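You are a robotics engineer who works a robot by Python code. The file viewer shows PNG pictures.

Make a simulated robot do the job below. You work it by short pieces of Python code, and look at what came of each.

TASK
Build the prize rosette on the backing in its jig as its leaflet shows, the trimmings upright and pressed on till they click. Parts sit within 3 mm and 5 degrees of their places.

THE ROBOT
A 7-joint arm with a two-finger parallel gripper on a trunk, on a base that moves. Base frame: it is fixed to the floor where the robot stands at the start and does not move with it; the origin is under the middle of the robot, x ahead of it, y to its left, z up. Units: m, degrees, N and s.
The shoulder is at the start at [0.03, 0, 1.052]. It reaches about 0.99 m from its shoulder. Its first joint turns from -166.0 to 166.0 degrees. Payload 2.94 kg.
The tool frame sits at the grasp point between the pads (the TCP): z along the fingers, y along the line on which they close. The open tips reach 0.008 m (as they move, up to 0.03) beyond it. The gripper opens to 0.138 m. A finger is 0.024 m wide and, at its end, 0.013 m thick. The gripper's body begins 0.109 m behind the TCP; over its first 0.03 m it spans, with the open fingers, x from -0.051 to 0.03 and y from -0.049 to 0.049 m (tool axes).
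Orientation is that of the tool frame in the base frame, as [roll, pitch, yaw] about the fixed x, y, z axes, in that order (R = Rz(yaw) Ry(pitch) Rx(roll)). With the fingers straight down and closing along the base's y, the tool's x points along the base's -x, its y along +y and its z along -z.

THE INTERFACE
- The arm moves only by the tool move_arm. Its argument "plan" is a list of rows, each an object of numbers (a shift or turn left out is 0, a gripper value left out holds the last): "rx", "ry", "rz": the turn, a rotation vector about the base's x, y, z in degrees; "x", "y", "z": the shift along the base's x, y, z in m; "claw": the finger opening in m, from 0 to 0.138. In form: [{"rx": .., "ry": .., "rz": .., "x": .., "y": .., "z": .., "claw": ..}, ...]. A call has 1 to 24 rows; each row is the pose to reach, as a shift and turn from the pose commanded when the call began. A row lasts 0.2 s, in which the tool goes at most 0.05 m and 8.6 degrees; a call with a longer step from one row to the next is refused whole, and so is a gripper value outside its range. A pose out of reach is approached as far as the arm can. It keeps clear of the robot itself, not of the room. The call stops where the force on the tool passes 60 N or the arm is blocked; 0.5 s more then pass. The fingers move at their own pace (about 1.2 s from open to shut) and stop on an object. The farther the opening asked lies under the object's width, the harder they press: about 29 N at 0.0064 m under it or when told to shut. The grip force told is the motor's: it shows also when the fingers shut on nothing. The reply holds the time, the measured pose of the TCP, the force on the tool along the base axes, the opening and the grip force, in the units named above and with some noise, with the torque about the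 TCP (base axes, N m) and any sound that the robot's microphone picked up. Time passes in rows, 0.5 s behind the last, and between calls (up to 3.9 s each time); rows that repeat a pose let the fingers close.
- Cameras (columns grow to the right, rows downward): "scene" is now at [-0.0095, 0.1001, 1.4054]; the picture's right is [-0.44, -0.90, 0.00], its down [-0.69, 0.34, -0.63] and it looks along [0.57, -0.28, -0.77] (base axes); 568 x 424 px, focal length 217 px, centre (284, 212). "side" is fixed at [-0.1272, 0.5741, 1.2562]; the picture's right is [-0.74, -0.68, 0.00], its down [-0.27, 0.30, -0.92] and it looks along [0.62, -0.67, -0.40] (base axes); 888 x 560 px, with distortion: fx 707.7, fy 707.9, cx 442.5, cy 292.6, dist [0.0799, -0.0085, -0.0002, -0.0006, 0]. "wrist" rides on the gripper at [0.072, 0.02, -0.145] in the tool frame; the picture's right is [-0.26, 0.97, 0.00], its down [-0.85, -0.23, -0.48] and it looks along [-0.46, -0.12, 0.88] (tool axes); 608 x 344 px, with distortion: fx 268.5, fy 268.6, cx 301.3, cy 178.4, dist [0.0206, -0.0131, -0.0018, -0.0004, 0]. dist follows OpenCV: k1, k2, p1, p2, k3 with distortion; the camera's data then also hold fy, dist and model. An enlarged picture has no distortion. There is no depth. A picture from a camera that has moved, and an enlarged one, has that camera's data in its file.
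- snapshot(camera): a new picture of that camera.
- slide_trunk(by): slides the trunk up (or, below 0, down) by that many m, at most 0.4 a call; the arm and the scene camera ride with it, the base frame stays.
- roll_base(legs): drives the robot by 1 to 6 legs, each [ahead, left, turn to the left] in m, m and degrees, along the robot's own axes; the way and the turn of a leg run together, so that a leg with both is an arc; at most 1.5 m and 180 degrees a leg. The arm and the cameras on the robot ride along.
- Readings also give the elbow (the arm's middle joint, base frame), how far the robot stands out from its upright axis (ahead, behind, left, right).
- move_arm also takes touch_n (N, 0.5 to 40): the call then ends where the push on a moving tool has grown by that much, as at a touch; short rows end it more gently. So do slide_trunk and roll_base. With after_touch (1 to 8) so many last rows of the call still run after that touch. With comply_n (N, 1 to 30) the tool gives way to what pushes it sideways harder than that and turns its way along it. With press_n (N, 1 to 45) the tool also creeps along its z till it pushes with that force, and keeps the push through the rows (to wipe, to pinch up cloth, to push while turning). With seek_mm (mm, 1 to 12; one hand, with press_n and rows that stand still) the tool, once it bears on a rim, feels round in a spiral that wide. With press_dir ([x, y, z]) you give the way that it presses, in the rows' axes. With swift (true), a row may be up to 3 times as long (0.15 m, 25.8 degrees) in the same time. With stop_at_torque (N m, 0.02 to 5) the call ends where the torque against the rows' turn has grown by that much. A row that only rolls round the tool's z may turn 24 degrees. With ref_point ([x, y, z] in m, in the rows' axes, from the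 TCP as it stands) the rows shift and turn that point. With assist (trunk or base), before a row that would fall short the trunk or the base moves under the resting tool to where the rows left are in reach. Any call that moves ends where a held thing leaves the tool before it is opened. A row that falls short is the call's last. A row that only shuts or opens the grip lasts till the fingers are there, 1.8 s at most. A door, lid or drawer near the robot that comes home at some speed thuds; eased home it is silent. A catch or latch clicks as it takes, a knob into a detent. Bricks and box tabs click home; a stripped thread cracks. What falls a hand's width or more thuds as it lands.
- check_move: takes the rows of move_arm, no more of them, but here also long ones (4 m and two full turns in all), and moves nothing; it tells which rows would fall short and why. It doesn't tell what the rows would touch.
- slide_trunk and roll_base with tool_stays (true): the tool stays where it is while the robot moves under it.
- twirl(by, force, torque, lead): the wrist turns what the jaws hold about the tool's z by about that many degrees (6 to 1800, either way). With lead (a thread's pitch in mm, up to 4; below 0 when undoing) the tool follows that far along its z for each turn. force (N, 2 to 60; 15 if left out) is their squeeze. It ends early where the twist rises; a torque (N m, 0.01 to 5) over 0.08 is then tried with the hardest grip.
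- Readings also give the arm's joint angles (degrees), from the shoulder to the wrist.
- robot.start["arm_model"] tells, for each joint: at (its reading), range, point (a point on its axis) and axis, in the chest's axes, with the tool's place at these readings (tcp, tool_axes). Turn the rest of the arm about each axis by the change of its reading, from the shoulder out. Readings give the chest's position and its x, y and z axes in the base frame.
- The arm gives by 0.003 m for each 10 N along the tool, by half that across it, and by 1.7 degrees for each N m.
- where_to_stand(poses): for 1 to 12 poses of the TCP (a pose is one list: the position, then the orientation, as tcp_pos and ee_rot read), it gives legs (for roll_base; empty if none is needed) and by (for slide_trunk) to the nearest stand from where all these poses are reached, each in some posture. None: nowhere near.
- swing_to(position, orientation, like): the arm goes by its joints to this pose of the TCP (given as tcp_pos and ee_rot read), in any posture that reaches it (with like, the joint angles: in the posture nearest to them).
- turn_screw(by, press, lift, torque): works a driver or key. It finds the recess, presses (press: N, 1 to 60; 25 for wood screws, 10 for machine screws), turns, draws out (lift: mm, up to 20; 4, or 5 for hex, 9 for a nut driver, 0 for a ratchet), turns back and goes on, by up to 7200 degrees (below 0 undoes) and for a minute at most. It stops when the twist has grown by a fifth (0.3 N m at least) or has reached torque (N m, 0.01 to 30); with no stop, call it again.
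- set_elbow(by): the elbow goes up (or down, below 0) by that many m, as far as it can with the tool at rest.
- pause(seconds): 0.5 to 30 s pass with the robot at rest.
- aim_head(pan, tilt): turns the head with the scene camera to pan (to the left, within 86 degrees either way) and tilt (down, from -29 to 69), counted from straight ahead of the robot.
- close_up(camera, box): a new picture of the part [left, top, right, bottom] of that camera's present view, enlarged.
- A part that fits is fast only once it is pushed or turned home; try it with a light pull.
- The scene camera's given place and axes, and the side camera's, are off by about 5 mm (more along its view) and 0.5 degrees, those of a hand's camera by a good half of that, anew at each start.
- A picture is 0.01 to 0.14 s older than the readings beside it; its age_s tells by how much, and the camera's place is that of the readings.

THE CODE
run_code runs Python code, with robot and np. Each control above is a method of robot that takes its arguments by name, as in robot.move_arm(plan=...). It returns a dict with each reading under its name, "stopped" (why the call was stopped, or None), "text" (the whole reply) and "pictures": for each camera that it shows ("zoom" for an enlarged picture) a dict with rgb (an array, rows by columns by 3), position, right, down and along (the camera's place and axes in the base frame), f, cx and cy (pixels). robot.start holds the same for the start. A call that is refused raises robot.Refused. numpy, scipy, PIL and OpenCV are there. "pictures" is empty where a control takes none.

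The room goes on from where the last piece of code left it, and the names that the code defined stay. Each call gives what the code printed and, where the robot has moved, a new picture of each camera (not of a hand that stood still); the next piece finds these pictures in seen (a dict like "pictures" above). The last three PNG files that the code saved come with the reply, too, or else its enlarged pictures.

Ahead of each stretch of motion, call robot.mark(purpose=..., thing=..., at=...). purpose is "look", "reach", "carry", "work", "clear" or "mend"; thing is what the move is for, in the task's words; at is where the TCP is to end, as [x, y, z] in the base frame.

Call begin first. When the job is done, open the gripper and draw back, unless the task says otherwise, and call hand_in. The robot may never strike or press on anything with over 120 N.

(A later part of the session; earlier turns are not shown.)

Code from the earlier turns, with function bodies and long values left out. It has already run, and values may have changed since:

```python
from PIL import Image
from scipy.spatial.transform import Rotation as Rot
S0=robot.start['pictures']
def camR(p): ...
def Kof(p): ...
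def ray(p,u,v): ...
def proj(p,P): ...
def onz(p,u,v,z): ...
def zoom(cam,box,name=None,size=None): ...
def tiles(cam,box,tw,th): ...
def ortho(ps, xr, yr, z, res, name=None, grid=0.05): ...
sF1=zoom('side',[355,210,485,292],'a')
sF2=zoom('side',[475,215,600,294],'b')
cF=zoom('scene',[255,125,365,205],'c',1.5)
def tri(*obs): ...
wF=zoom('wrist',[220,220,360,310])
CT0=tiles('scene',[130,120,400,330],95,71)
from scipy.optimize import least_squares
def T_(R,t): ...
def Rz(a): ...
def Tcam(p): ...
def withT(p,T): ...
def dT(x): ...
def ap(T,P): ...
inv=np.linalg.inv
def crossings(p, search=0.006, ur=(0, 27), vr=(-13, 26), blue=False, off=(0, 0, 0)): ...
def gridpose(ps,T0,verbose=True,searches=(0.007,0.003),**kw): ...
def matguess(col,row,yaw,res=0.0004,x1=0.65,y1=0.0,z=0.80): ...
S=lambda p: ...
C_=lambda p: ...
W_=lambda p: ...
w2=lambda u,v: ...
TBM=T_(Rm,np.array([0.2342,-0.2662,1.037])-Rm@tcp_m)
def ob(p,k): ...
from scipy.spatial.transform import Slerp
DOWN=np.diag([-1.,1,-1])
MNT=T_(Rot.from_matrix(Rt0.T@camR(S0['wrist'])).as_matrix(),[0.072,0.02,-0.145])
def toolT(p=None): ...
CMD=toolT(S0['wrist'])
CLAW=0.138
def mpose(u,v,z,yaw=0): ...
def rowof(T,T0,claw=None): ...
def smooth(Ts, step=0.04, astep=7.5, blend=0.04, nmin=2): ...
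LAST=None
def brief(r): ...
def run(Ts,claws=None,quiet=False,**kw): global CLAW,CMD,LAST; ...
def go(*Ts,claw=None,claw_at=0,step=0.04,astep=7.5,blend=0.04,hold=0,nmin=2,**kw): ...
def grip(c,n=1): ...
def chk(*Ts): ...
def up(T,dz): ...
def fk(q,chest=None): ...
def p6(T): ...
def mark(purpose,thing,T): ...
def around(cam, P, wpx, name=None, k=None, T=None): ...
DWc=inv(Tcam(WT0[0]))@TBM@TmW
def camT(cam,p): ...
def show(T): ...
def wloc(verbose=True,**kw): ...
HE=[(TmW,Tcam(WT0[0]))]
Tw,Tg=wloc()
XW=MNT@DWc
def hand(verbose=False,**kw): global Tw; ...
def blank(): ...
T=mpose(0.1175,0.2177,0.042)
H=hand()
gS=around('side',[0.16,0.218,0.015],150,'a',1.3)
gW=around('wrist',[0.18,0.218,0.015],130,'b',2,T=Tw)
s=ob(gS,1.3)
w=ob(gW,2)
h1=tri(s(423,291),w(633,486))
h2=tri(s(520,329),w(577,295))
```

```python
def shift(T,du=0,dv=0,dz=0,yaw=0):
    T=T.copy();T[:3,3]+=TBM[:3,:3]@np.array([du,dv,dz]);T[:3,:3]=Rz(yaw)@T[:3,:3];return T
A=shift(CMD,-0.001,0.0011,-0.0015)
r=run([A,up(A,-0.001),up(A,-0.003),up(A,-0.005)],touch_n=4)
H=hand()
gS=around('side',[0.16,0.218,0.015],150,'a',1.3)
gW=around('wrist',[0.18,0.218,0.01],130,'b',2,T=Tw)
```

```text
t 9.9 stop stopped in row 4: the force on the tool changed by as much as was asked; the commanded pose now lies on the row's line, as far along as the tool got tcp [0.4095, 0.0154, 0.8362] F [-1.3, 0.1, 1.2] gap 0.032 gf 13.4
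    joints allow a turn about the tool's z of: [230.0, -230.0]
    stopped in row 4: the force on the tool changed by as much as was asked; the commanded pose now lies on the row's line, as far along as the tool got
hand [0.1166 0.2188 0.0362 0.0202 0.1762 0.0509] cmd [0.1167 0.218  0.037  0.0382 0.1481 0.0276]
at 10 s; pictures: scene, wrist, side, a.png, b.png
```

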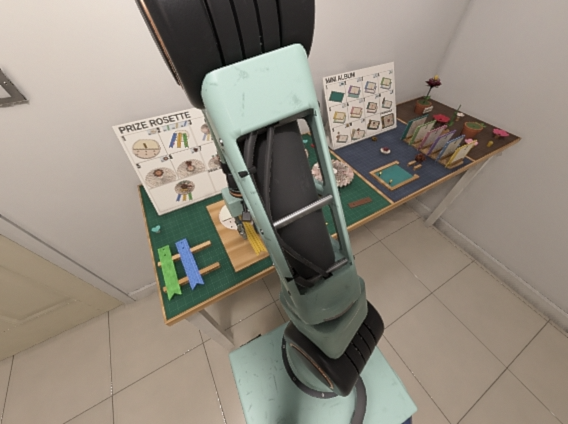

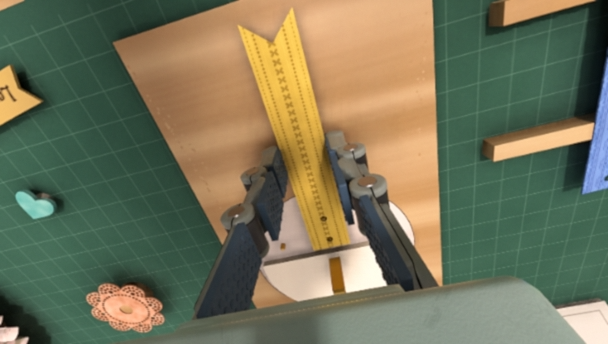

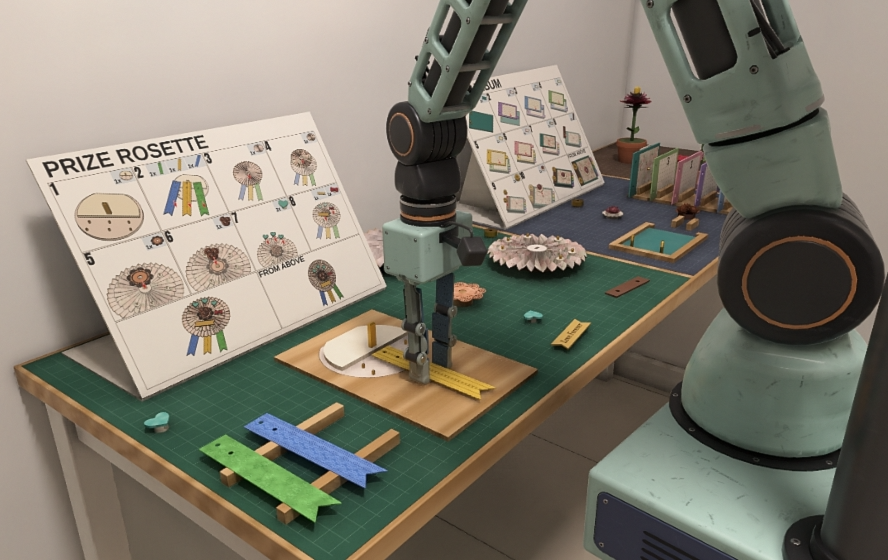

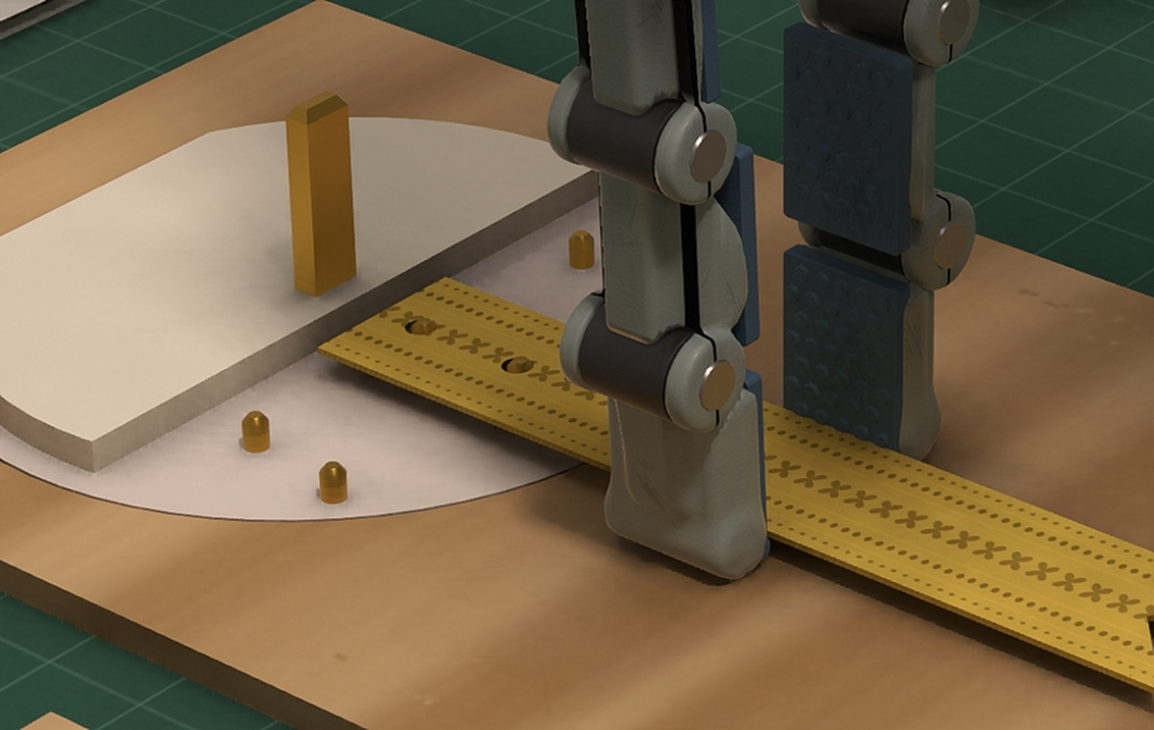

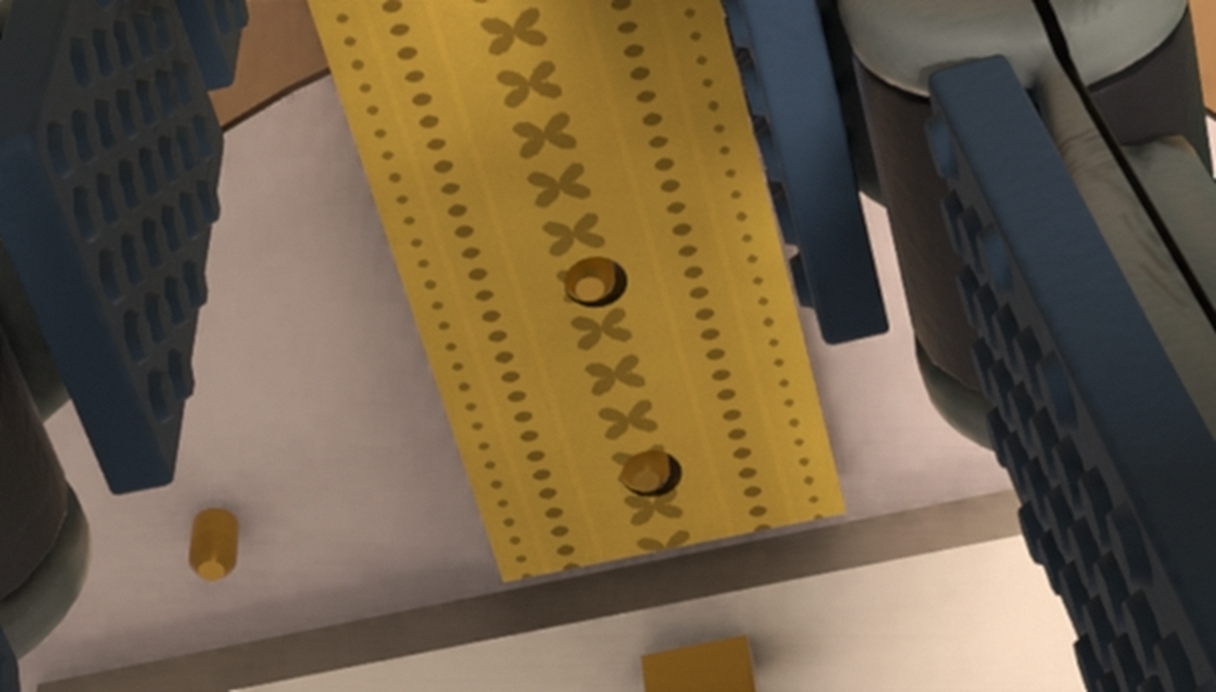

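```python
CMD=A.copy();CMD[2,3]=TBM[2,3]+0.0359
def run(Ts,claws=None,quiet=False,**kw):
    global CMD,CLAW,LAST
    if claws is None: claws=[None]*len(Ts)
    for i in range(0,len(Ts),24):
        seg=Ts[i:i+24]
        rows=[rowof(T,CMD,c) for T,c in zip(seg,claws[i:i+24])]
        r=robot.move_arm(plan=rows,**kw);LAST=r
        for c in claws[i:i+24]:
            if c is not None:CLAW=c
        if not quiet: brief(r)
        if 'press_n' in kw or 'comply_n' in kw:
            CMD=seg[-1].copy();CMD[:3,3]=r['tcp_pos'];return r
        if r['stopped']:
            Q=[CMD]+seg;best=None;x=np.array(r['tcp_pos'])
            for a,b in zip(Q,Q[1:]):
                d=b[:3,3]-a[:3,3];t=np.clip((x-a[:3,3])@d/(d@d+1e-12),0,1);e=np.linalg.norm(a[:3,3]+t*d-x)
                if best is None or e<best[0]:best=(e,T_(Slerp([0,1],Rot.from_matrix([a[:3,:3],b[:3,:3]]))(t).as_matrix(),a[:3,3]+t*d))
            CMD=best[1];return r
        CMD=seg[-1].copy()
    return r
mark('clear','yellow tail',up(CMD,0.03))
r=grip(0.040)
T=mpose(0.1101,0.4196,0.041)
mark('reach','blue tail',T)
r=go(up(CMD,0.035),up(T,0.035),up(T,0.010),step=0.035,blend=0.02)
H=hand()
gS=around('side',[0.16,0.218,0.015],150,'a',1.3)
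```

```text
t 10.5 stop None tcp [0.4095, 0.0154, 0.8364] F [0.0, 0.2, 0.3] gap 0.0401 gf 0.0
    mean force: [-0.07, 0.22, 0.21]
    joints allow a turn about the tool's z of: [230.0, -230.0]
t 13.0 stop None tcp [0.3878, 0.2158, 0.85] F [0.0, 0.4, 0.3] gap 0.0401 gf 0.1
    joints allow a turn about the tool's z of: [200.0, -250.0]
hand [ 0.1097  0.4191  0.0501 -0.0321  0.2284  0.0464] cmd [ 0.1101  0.4196  0.051   0.      0.     -0.    ]
at 13 s; pictures: scene, wrist, side, a.png
```

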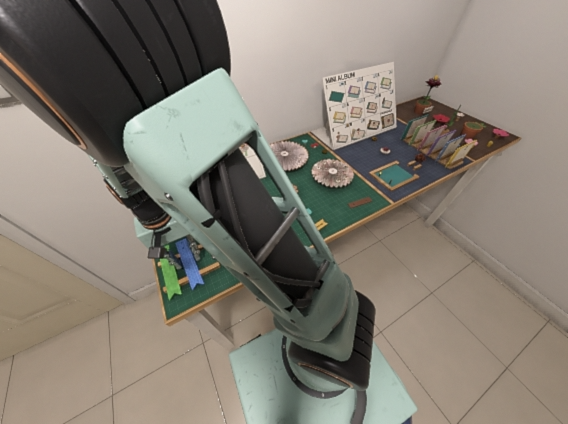

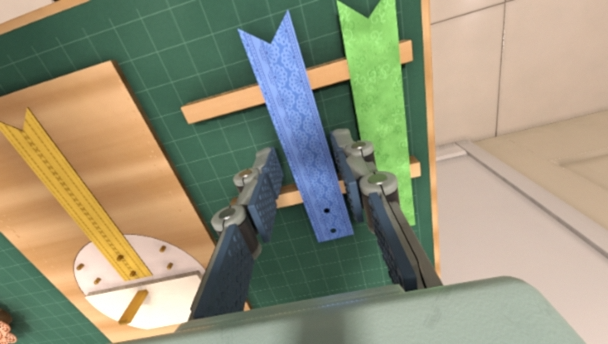

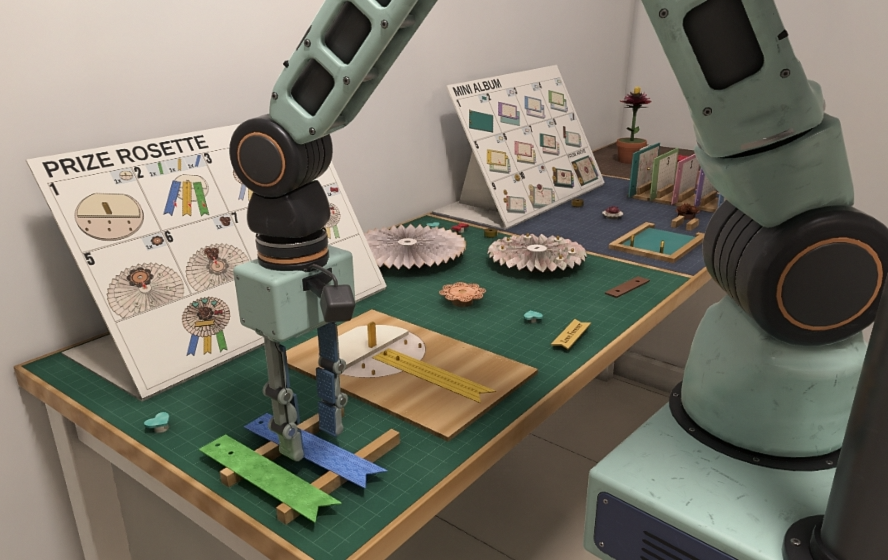

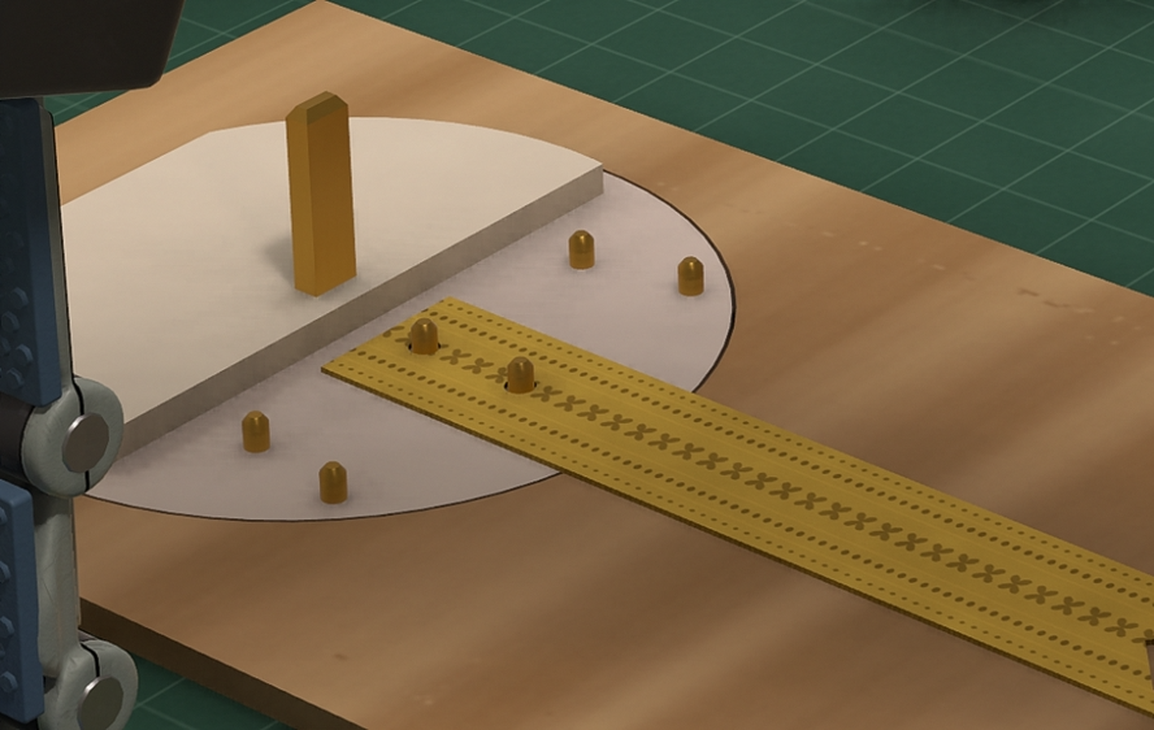

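```python
def corr(H,Hd):
    # command that brings the measured hand pose H to Hd (mat frame)
    T=CMD.copy();T[:3,3]+=TBM[:3,:3]@(Hd[:3,3]-H[:3,3]);T[:3,:3]=TBM[:3,:3]@Hd[:3,:3]@H[:3,:3].T@TBM[:3,:3].T@CMD[:3,:3];return T
def mp(u,v,z,yaw=0): return T_(Rz(yaw)@DOWN,[u,v,z])
r=go(corr(H,mp(0.1101,0.4201,0.0408,2.57)),step=0.012)
r=grip(0.028)
H=hand()
d=ap(inv(H),[0.1871,0.4236,0.015]);print(d)
Hd=mp(0,0,0.041,-11);Hd[:2,3]=np.array([0.1938,0.2589])-(Hd[:3,:3]@[d[0],0,0])[:2]
T=TBM@Hd
mark('carry','blue tail',up(T,-0.005))
r=go(up(CMD,0.028),up(T,0.027),T,step=0.03,blend=0.02)
H=hand()
gS=around('side',[0.16,0.258,0.015],150,'a',1.3)
gW=around('wrist',[0.18,0.26,0.015],130,'b',2,T=Tw)
```

```text
t 13.9 stop None tcp [0.3902, 0.2165, 0.8411] F [-0.1, 0.6, -0.6] gap 0.0401 gf 0.0
    joints allow a turn about the tool's z of: [200.0, -250.0]
t 14.6 stop None tcp [0.3897, 0.2168, 0.8412] F [0.7, 0.2, -0.2] gap 0.0321 gf 13.9
    mean force: [0.16, -0.12, -0.16]
    joints allow a turn about the tool's z of: [200.0, -250.0]
hand [ 0.1103  0.4203  0.0414 -0.145  -0.0695  2.5764] cmd [ 0.1105  0.4206  0.0417  0.0372 -0.2277  2.5236]
[-0.0768 -0.0001  0.0265]
t 16.9 stop None tcp [0.4061, 0.0688, 0.8393] F [-0.6, -0.9, 0.3] gap 0.0321 gf 14.4
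    joints allow a turn about the tool's z of: [210.0, -250.0]
hand [  0.1174   0.2731   0.0408  -0.1372  -0.0432 -11.1397] cmd [  0.1184   0.2736   0.041    0.       0.     -11.    ]
at 17 s; pictures: scene, wrist, side, a.png, b.png
```

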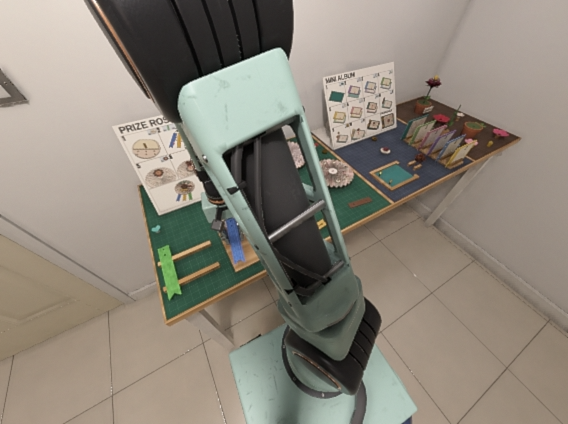

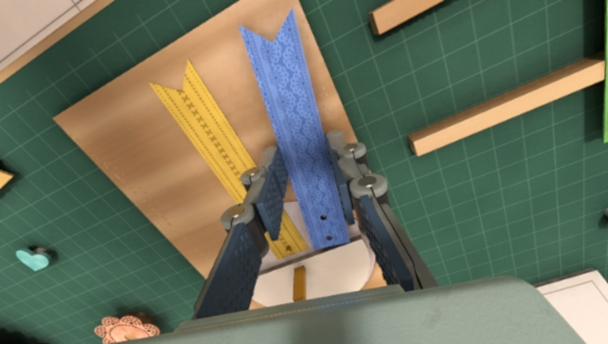

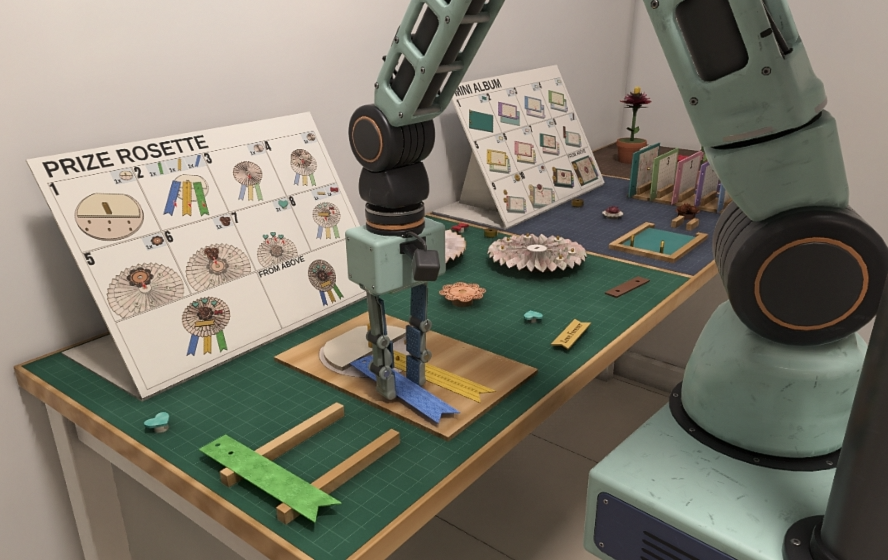

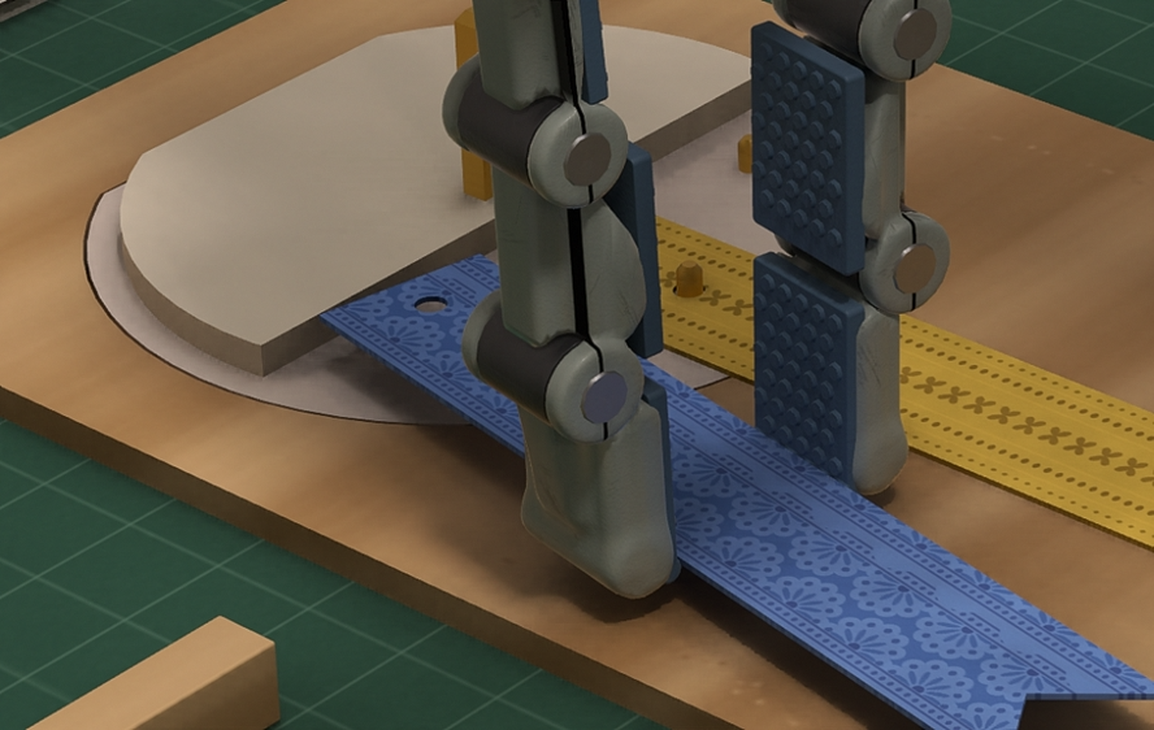

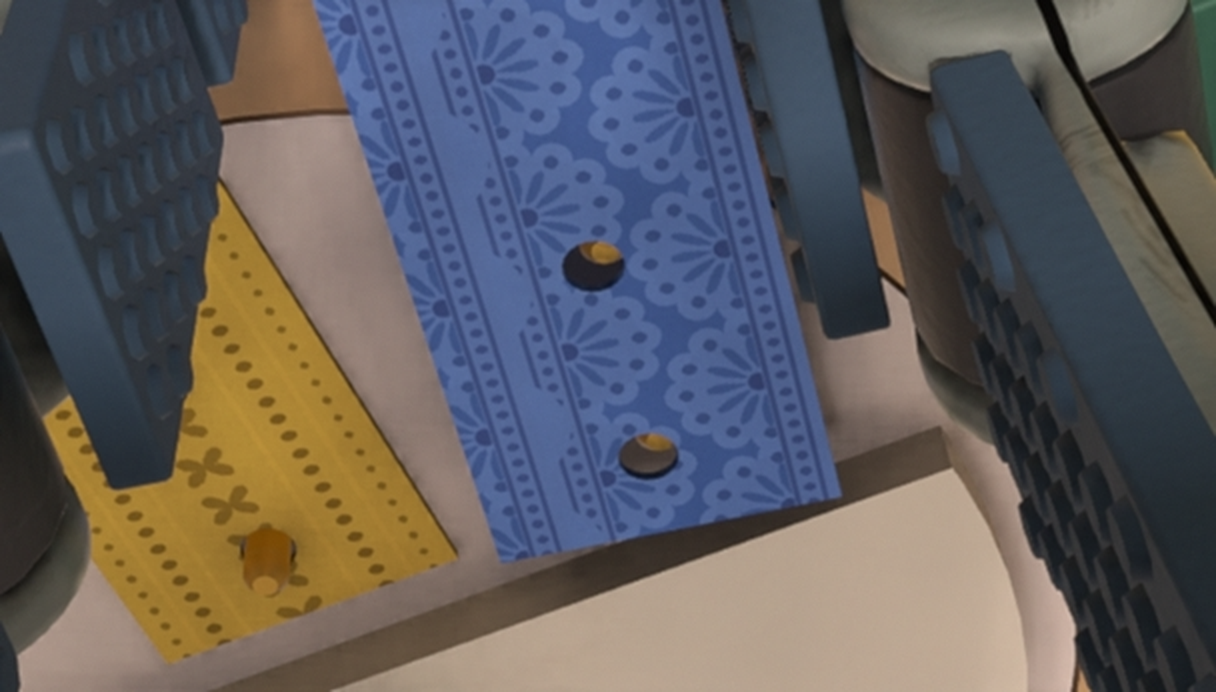

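```python
s=ob(gS,1.3);w=ob(gW,2)
h1=tri(s(430.5,303),w(648.5,455));print(h1,onz(*w(593,265),h1[0][2]))
print('pin tops',onz(*w(657,440),0.0123),onz(*w(602,253),0.0123),tri(s(690,263),w(265,585)))
e=np.array([0.1938,0.2588])-h1[0][:2];print(e)
assert np.linalg.norm(e)<0.003
A=shift(CMD,e[0],e[1]*0.8,-0.001)
r=run([A,up(A,-0.001),up(A,-0.0025),up(A,-0.0038)],touch_n=4)
H=hand()
gW=around('wrist',[0.18,0.26,0.01],130,'b',2,T=Tw)
```

```text
(array([0.193 , 0.2582, 0.0149]), [0.1, 0.1]) [0.1714 0.2624 0.0149]
pin tops [0.1938 0.2589 0.0123] [0.1724 0.263  0.0123] (array([0.1826, 0.2175, 0.0132]), [8.8, 8.8])
[0.0008 0.0006]
t 17.9 stop None tcp [0.4078, 0.0699, 0.8355] F [-0.3, -0.3, 0.7] gap 0.0321 gf 13.8
    joints allow a turn about the tool's z of: [210.0, -250.0]
hand [  0.1184   0.2737   0.0362  -0.1172  -0.0007 -11.1324] cmd [  0.1191   0.2741   0.0362   0.       0.     -11.    ]
at 18 s; pictures: scene, wrist, side, b.png
```

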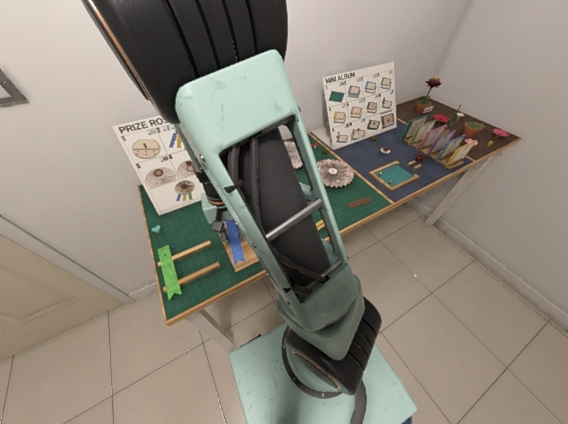

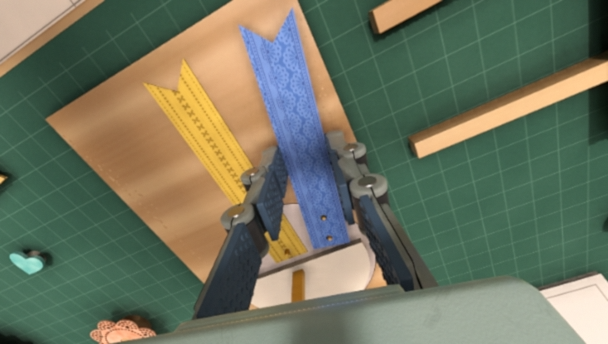

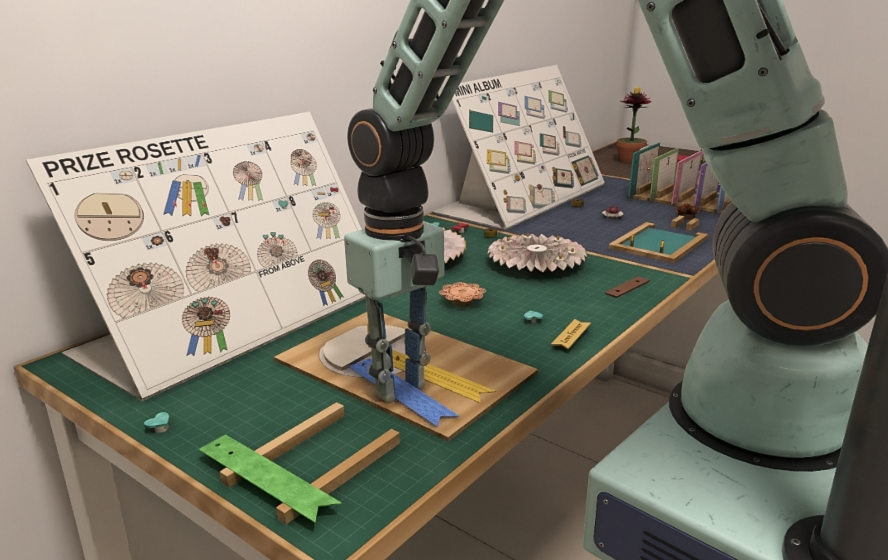

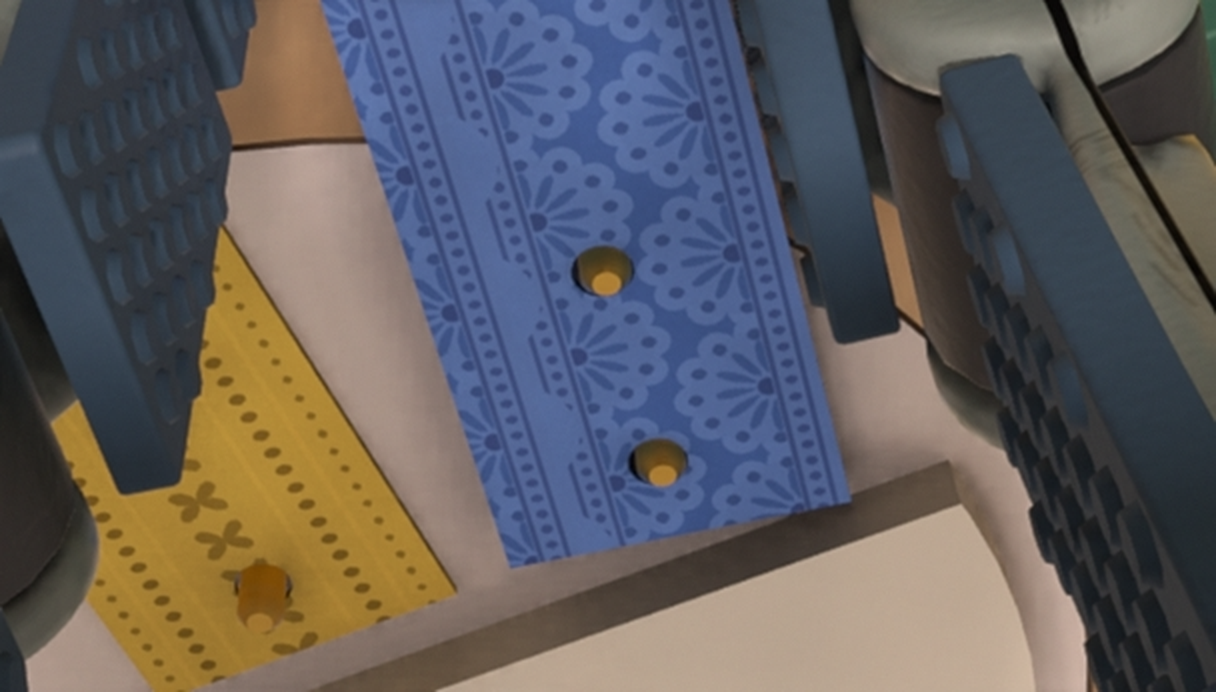

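```python
mark('clear','blue tail',up(CMD,0.03))
r=grip(0.040)
T=mpose(0.1132,0.4764,0.0414)
mark('reach','green tail',T)
r=go(up(CMD,0.035),up(T,0.035),T,step=0.035,blend=0.02)
r=grip(0.028)
H=hand()
d=ap(inv(H),[0.1898,0.4763,0.015]);print(d)
assert 0.031<r['finger_gap']<0.033
Hd=mp(0,0,0.041,11);Hd[:2,3]=np.array([0.1938,0.1776])-(Hd[:3,:3]@[d[0],0,0])[:2]
T=shift(TBM@Hd,0.0005,0.0005)
mark('carry','green tail',up(T,-0.005))
r=go(up(CMD,0.028),up(T,0.027),T,step=0.035,blend=0.02)
H=hand()
gS=around('side',[0.16,0.2,0.015],150,'a',1.3)
gW=around('wrist',[0.18,0.175,0.015],130,'b',2,T=Tw)
```

```text
t 18.5 stop None tcp [0.4078, 0.07, 0.8357] F [0.1, 0.4, 0.1] gap 0.0401 gf 0.1
    mean force: [-0.03, 0.09, 0.67]
    joints allow a turn about the tool's z of: [210.0, -250.0]
t 20.9 stop None tcp [0.3879, 0.2724, 0.8402] F [0.8, 0.0, -1.1] gap 0.0401 gf 0.1
    joints allow a turn about the tool's z of: [190.0, -260.0]
t 21.6 stop None tcp [0.3886, 0.2712, 0.8407] F [-0.5, 0.3, -0.3] gap 0.0321 gf 13.4
    mean force: [-0.1, -0.06, -0.11]
    joints allow a turn about the tool's z of: [190.0, -260.0]
hand [ 0.1131  0.4757  0.041   0.2119  0.1588 -0.0448] cmd [ 0.1132  0.4764  0.0414  0.      0.     -0.    ]
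[-0.0768  0.0006  0.0258]
t 24.7 stop None tcp [0.4149, -0.04, 0.8393] F [0.2, 0.7, 0.2] gap 0.0321 gf 13.4
    joints allow a turn about the tool's z of: [250.0, -210.0]
hand [ 0.119   0.1629  0.04   -0.2925  0.1634 10.989 ] cmd [ 0.1189  0.1635  0.041   0.      0.     11.    ]
at 25 s; pictures: scene, wrist, side, a.png, b.png
```

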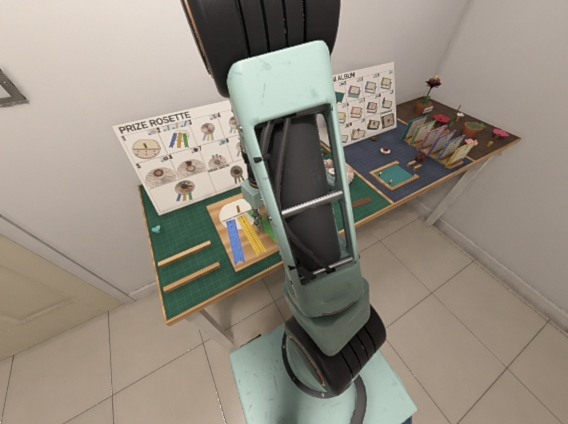

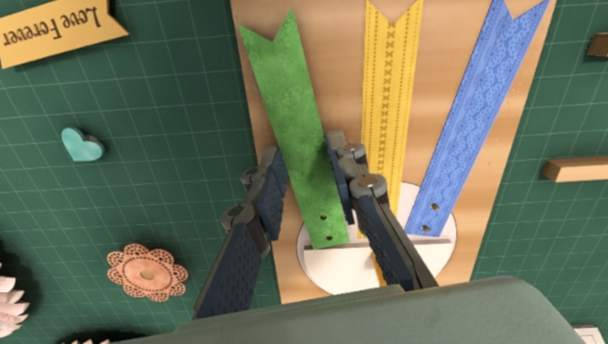

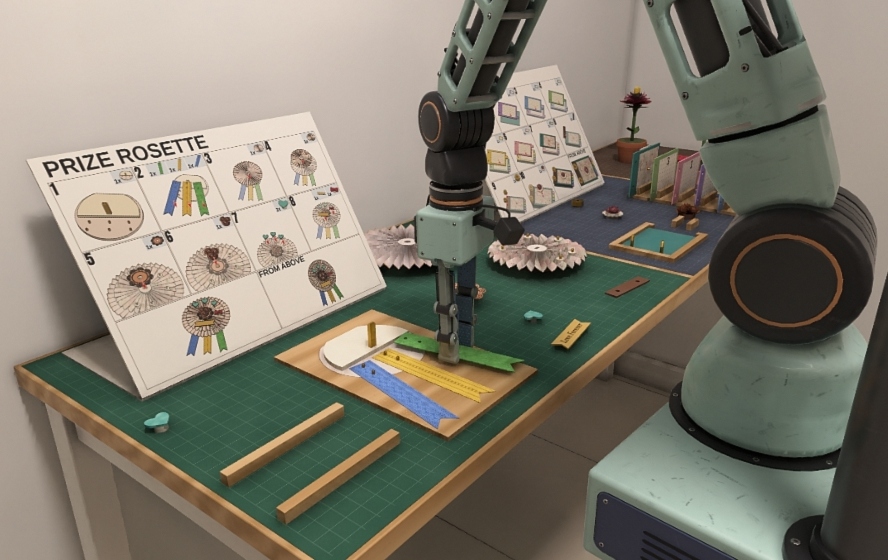

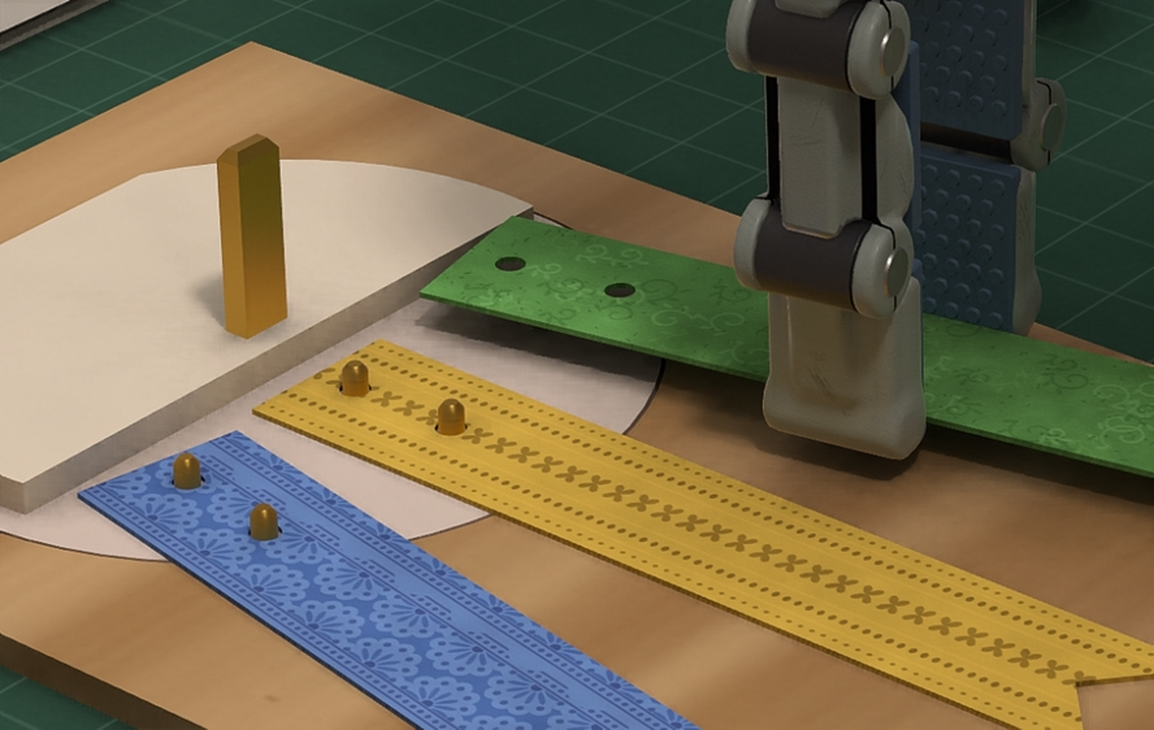

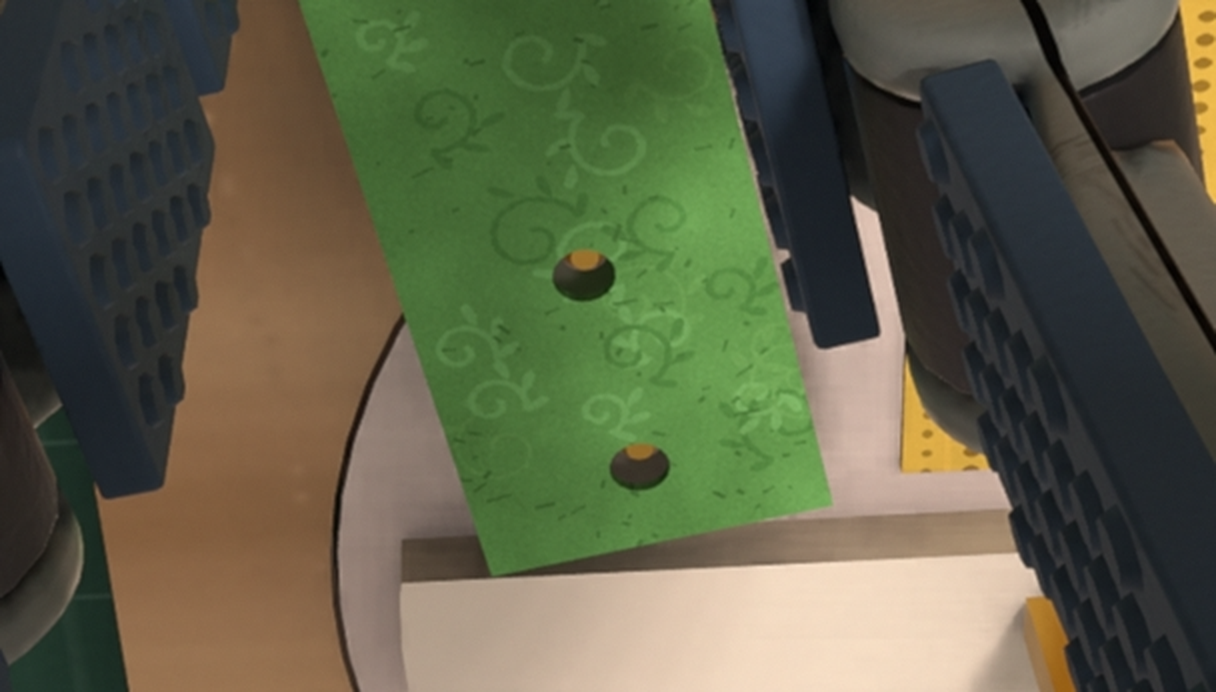

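```python
s=ob(gS,1.3);w=ob(gW,2)
h1=tri(s(510,264),w(639.5,466));h2=tri(s(620,290),w(584,275));print(h1,h2)
p1=onz(*w(640,451),0.0123);print('pin tops',p1,onz(*w(585,259),0.0123))
e=p1[:2]-h1[0][:2];print(e)
assert np.linalg.norm(e)<0.002
A=shift(CMD,e[0]*0.7,e[1]*0.7,-0.001)
r=run([A,up(A,-0.0015),up(A,-0.003)],touch_n=4)
H=hand()
gW=around('wrist',[0.18,0.175,0.01],130,'b',1.5,T=Tw)
WG=[withT(p,Tw) for p in tiles('wrist',[0,0,200,340],120,68)]
sD=around('side',[0.222,0.013,0.012],80,'a',1)
sH=around('side',[0.119,0.163,0.2],330,'c',1.3)
```

```text
(array([0.1945, 0.1775, 0.0141]), [0.1, 0.1]) (array([0.1728, 0.1733, 0.0142]), [0.0, 0.0])
pin tops [0.1942 0.1776 0.0123] [0.1725 0.1735 0.0123]
[-0.0003  0.0002]
t 25.8 stop None tcp [0.4141, -0.0388, 0.835] F [-1.0, 0.0, 0.1] gap 0.0321 gf 14.2
    joints allow a turn about the tool's z of: [250.0, -210.0]
hand [ 0.1181  0.1634  0.0368 -0.2751  0.1391 10.9972] cmd [ 0.1187  0.1636  0.037   0.      0.     11.    ]
at 26 s; pictures: scene, wrist, side, b.png, a.png, c.png
```

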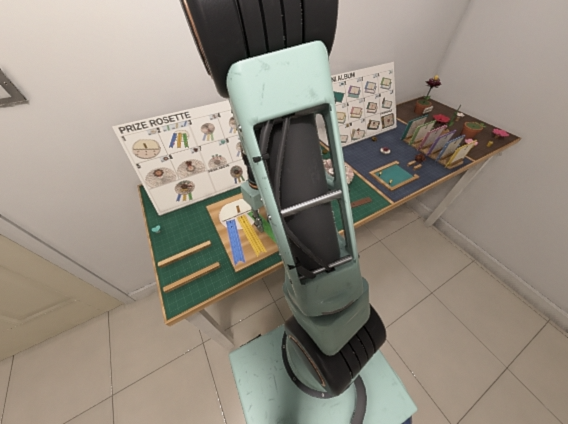

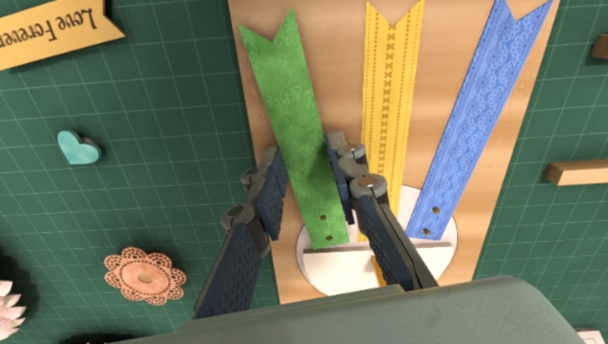

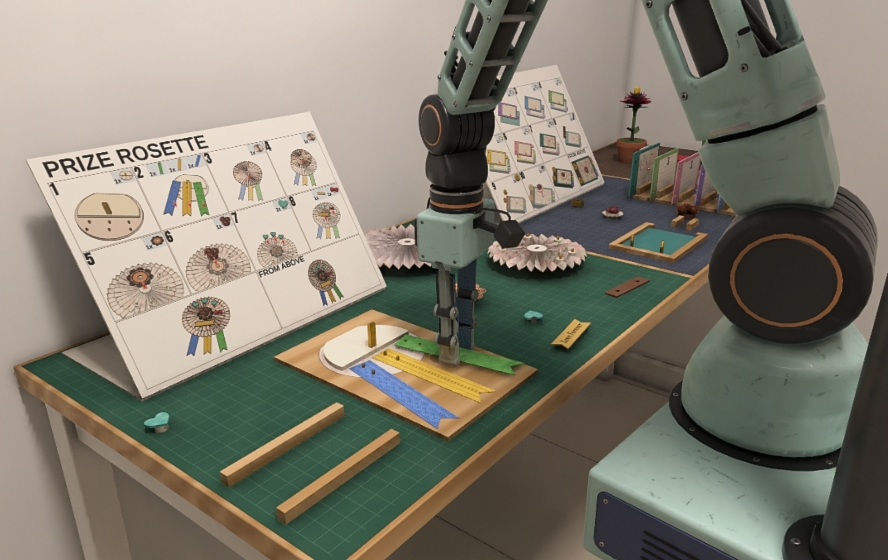

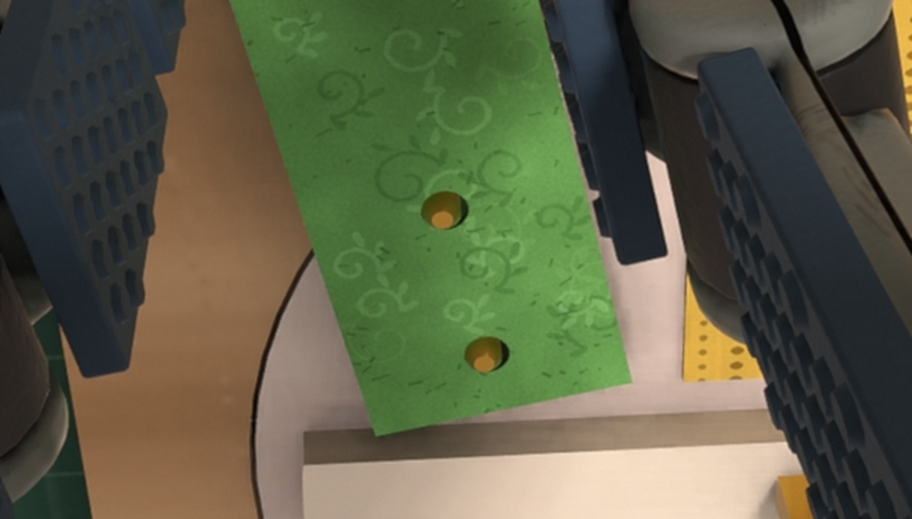

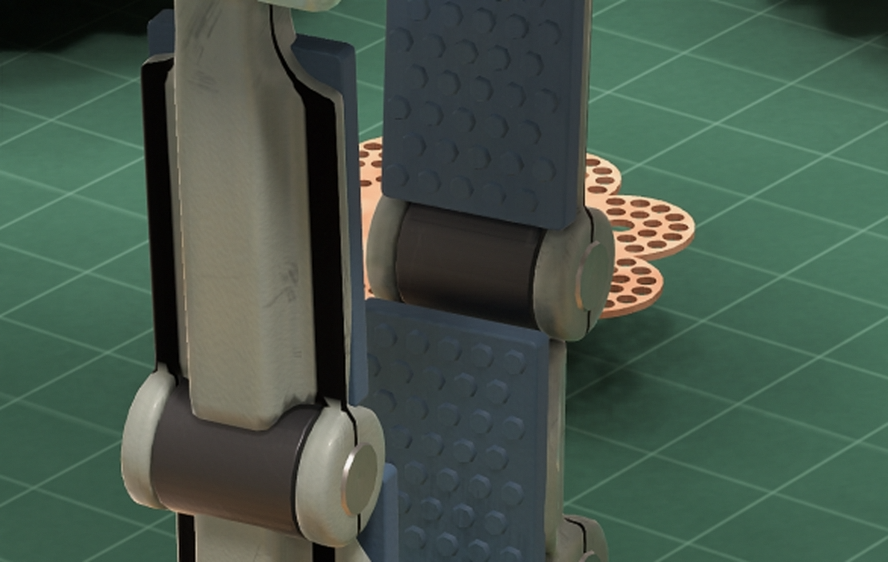

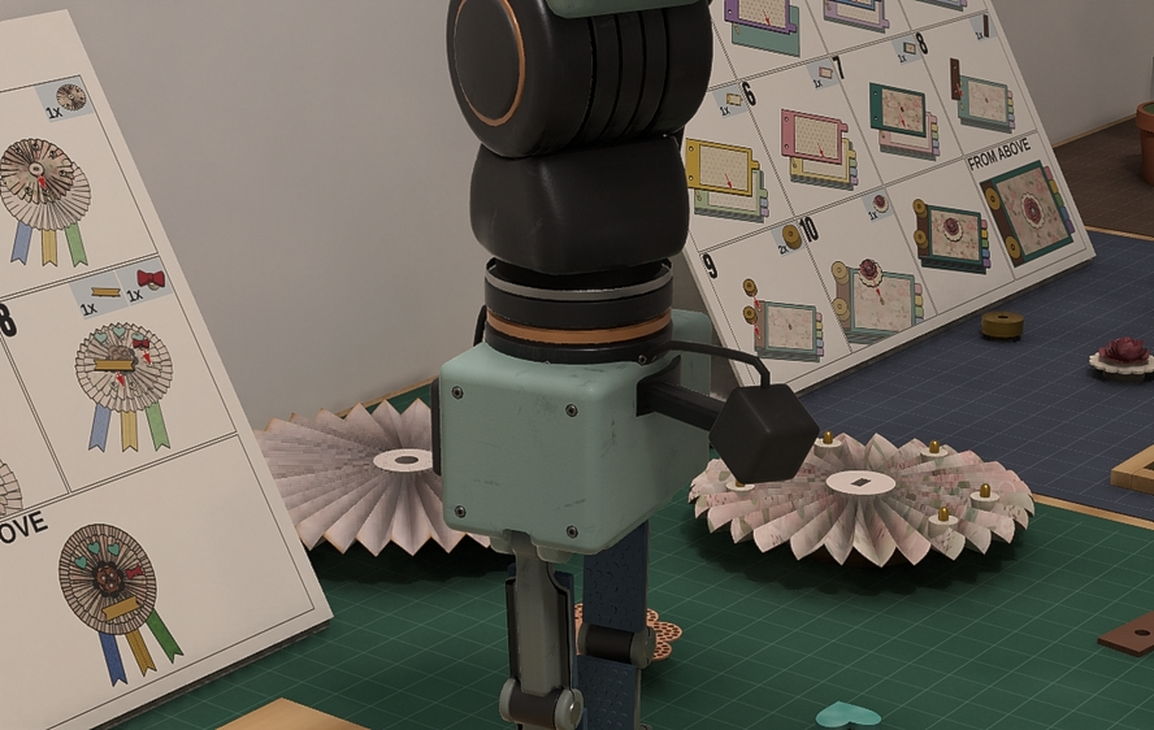

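```python
mark('clear','green tail',up(CMD,0.06))
r=grip(0.040)
c=ob(C_(cF),1.5);s1=ob(S(sF1),1);s2=ob(S(sF2),1);w=ob(W_(wF),1)
F1,e=tri(s1(357,216),c(229.5,229.5));print('F1',F1,e)
F2,e=tri(s2(440.5,234),c(603,364),w(277,216));print('F2',F2,e)
print('heart far',tri(s1(533,99),c(387,135)))
print('bow',tri(s1(717,103),c(461,162)))
print('nut',tri(s2(112,108),c(541,210)))
for a,b,ww in [((195,218),(492,333),(384,262)),((234,161),(536,294),(319,299)),((373,131),(612,287),(234,297)),((589,150),(703,326),(157,243)),((692,238),(707,407),(191,148)),((608,285),(645,434),(272,128))]:
    X,e=tri(s2(*a),c(*b),w(*ww));d=X-F2;print(X,e,np.hypot(d[0],d[1]).round(4),np.degrees(np.arctan2(d[1],d[0])).round(1))
def circfit(o,pts,cen):
    f=lambda x:[np.linalg.norm(onz(*o(*p),x[0])[:2]-cen[:2])-x[1] for p in pts]
    r=least_squares(f,[0.03,0.1]);return r.x,np.abs(r.fun).max(),[round(float(np.degrees(np.arctan2(*(onz(*o(*p),r.x[0])[:2]-cen[:2])[::-1]))),1) for p in pts]
print('ridge',circfit(s1,[(135,124),(192,114),(263,102),(316,97),(379,95),(444,96),(501,103),(563,112),(607,119),(653,134),(692,151),(724,170),(745,188),(756,211),(757,231),(747,254),(724,282),(693,300),(647,318),(604,334),(544,349),(472,356),(403,363),(328,369),(260,366),(196,363)],F1))
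print('valley',circfit(s1,[(171,392),(234,399),(297,403),(369,402),(439,397),(513,387),(565,380),(620,365),(671,343),(707,324),(736,301),(750,278)],F1))
print('F2 stand',np.linalg.norm(onz(*s2(440,405),0)[:2]-F2[:2]))
print('F1 stand?',np.linalg.norm(onz(*s1(405,380),0)[:2]-F1[:2]))
print('leaflet corner',tri(s1(215,522),c(81,405)))
sL=zoom('side',[15,100,395,405],'a');cL=C_(S0['scene'])
print('leaflet TR',tri((S(S0['side']),311,112),(cL,243,97)),'TL',tri((S(S0['side']),27,159),(cL,113,125)),'BL',tri((S(S0['side']),143,396),(cL,160,214)))
print('album TL',tri((S(S0['side']),447,85),(cL,323,77)),'BL',tri((S(S0['side']),505,228),(cL,333,150)))
sst=zoom('side',[385,250,435,282],'b')
Image.fromarray(np.clip((sst['rgb']/255.)**0.5*300,0,255).astype(np.uint8)).save('b.png')
_=ortho([C_(p) for p in CT0],(-0.05,0.6),(-0.32,0.4),0.02,0.0006,'c',0.05)
```

```text
t 26.3 stop None tcp [0.4145, -0.0385, 0.8349] F [-1.0, 0.1, 0.3] gap 0.0405 gf 0.0
    mean force: [0.02, -0.32, 0.23]
    joints allow a turn about the tool's z of: [250.0, -210.0]
F1 [ 0.4168 -0.0819  0.0303] [0.3, 0.3]
F2 [ 0.2169 -0.1937  0.0307] [0.2, 0.1, 0.2]
heart far (array([ 0.4805, -0.2326,  0.0096]), [0.6, 0.6])
bow (array([ 0.4276, -0.2518,  0.0141]), [0.5, 0.5])
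nut (array([ 0.3641, -0.2659,  0.0127]), [0.2, 0.2])
[ 0.2607 -0.1529  0.0361] [0.7, 0.4, 1.1] 0.0599 43.0
[ 0.2761 -0.1929  0.0362] [0.8, 0.5, 1.2] 0.0592 0.7
[ 0.2608 -0.2332  0.0361] [0.9, 0.3, 1.2] 0.0592 -42.0
[ 0.2102 -0.2537  0.0366] [0.4, 0.3, 0.5] 0.0604 -96.4
[ 0.1582 -0.2129  0.0366] [0.7, 0.5, 1.1] 0.0617 -161.9
[ 0.1581 -0.1728  0.0367] [0.6, 0.2, 0.6] 0.0624 160.4
ridge (array([0.029 , 0.1043]), np.float64(0.002251936640575783), [-12.5, -22.1, -34.1, -42.4, -52.1, -62.1, -71.6, -82.3, -89.8, -99.7, -109.6, -119.4, -127.9, -138.0, -146.5, -156.1, -167.8, -175.9, 174.7, 166.4, 156.7, 146.9, 137.3, 127.2, 118.0, 109.5])
valley (array([0.0197, 0.1041]), np.float64(0.000998630439944359), [105.2, 114.2, 122.9, 132.5, 142.0, 152.5, 159.8, 168.9, 179.7, -171.5, -161.6, -152.1])
F2 stand 0.03555891718469595
F1 stand? 0.04142249508744773
leaflet corner (array([0.3489, 0.048 , 0.0058]), [0.1, 0.1])
leaflet TR (array([0.4989, 0.0445, 0.2638]), [0.7, 0.7]) TL (array([0.5071, 0.4633, 0.2638]), [0.1, 0.1]) BL (array([0.3533, 0.4631, 0.0041]), [1.5, 1.5])
album TL (array([ 0.5162, -0.3247,  0.2639]), [1.0, 1.0]) BL (array([ 0.3603, -0.3128,  0.0043]), [2.3, 2.3])
at 26 s; pictures: scene, wrist, side, a.png, b.png, c.png
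```

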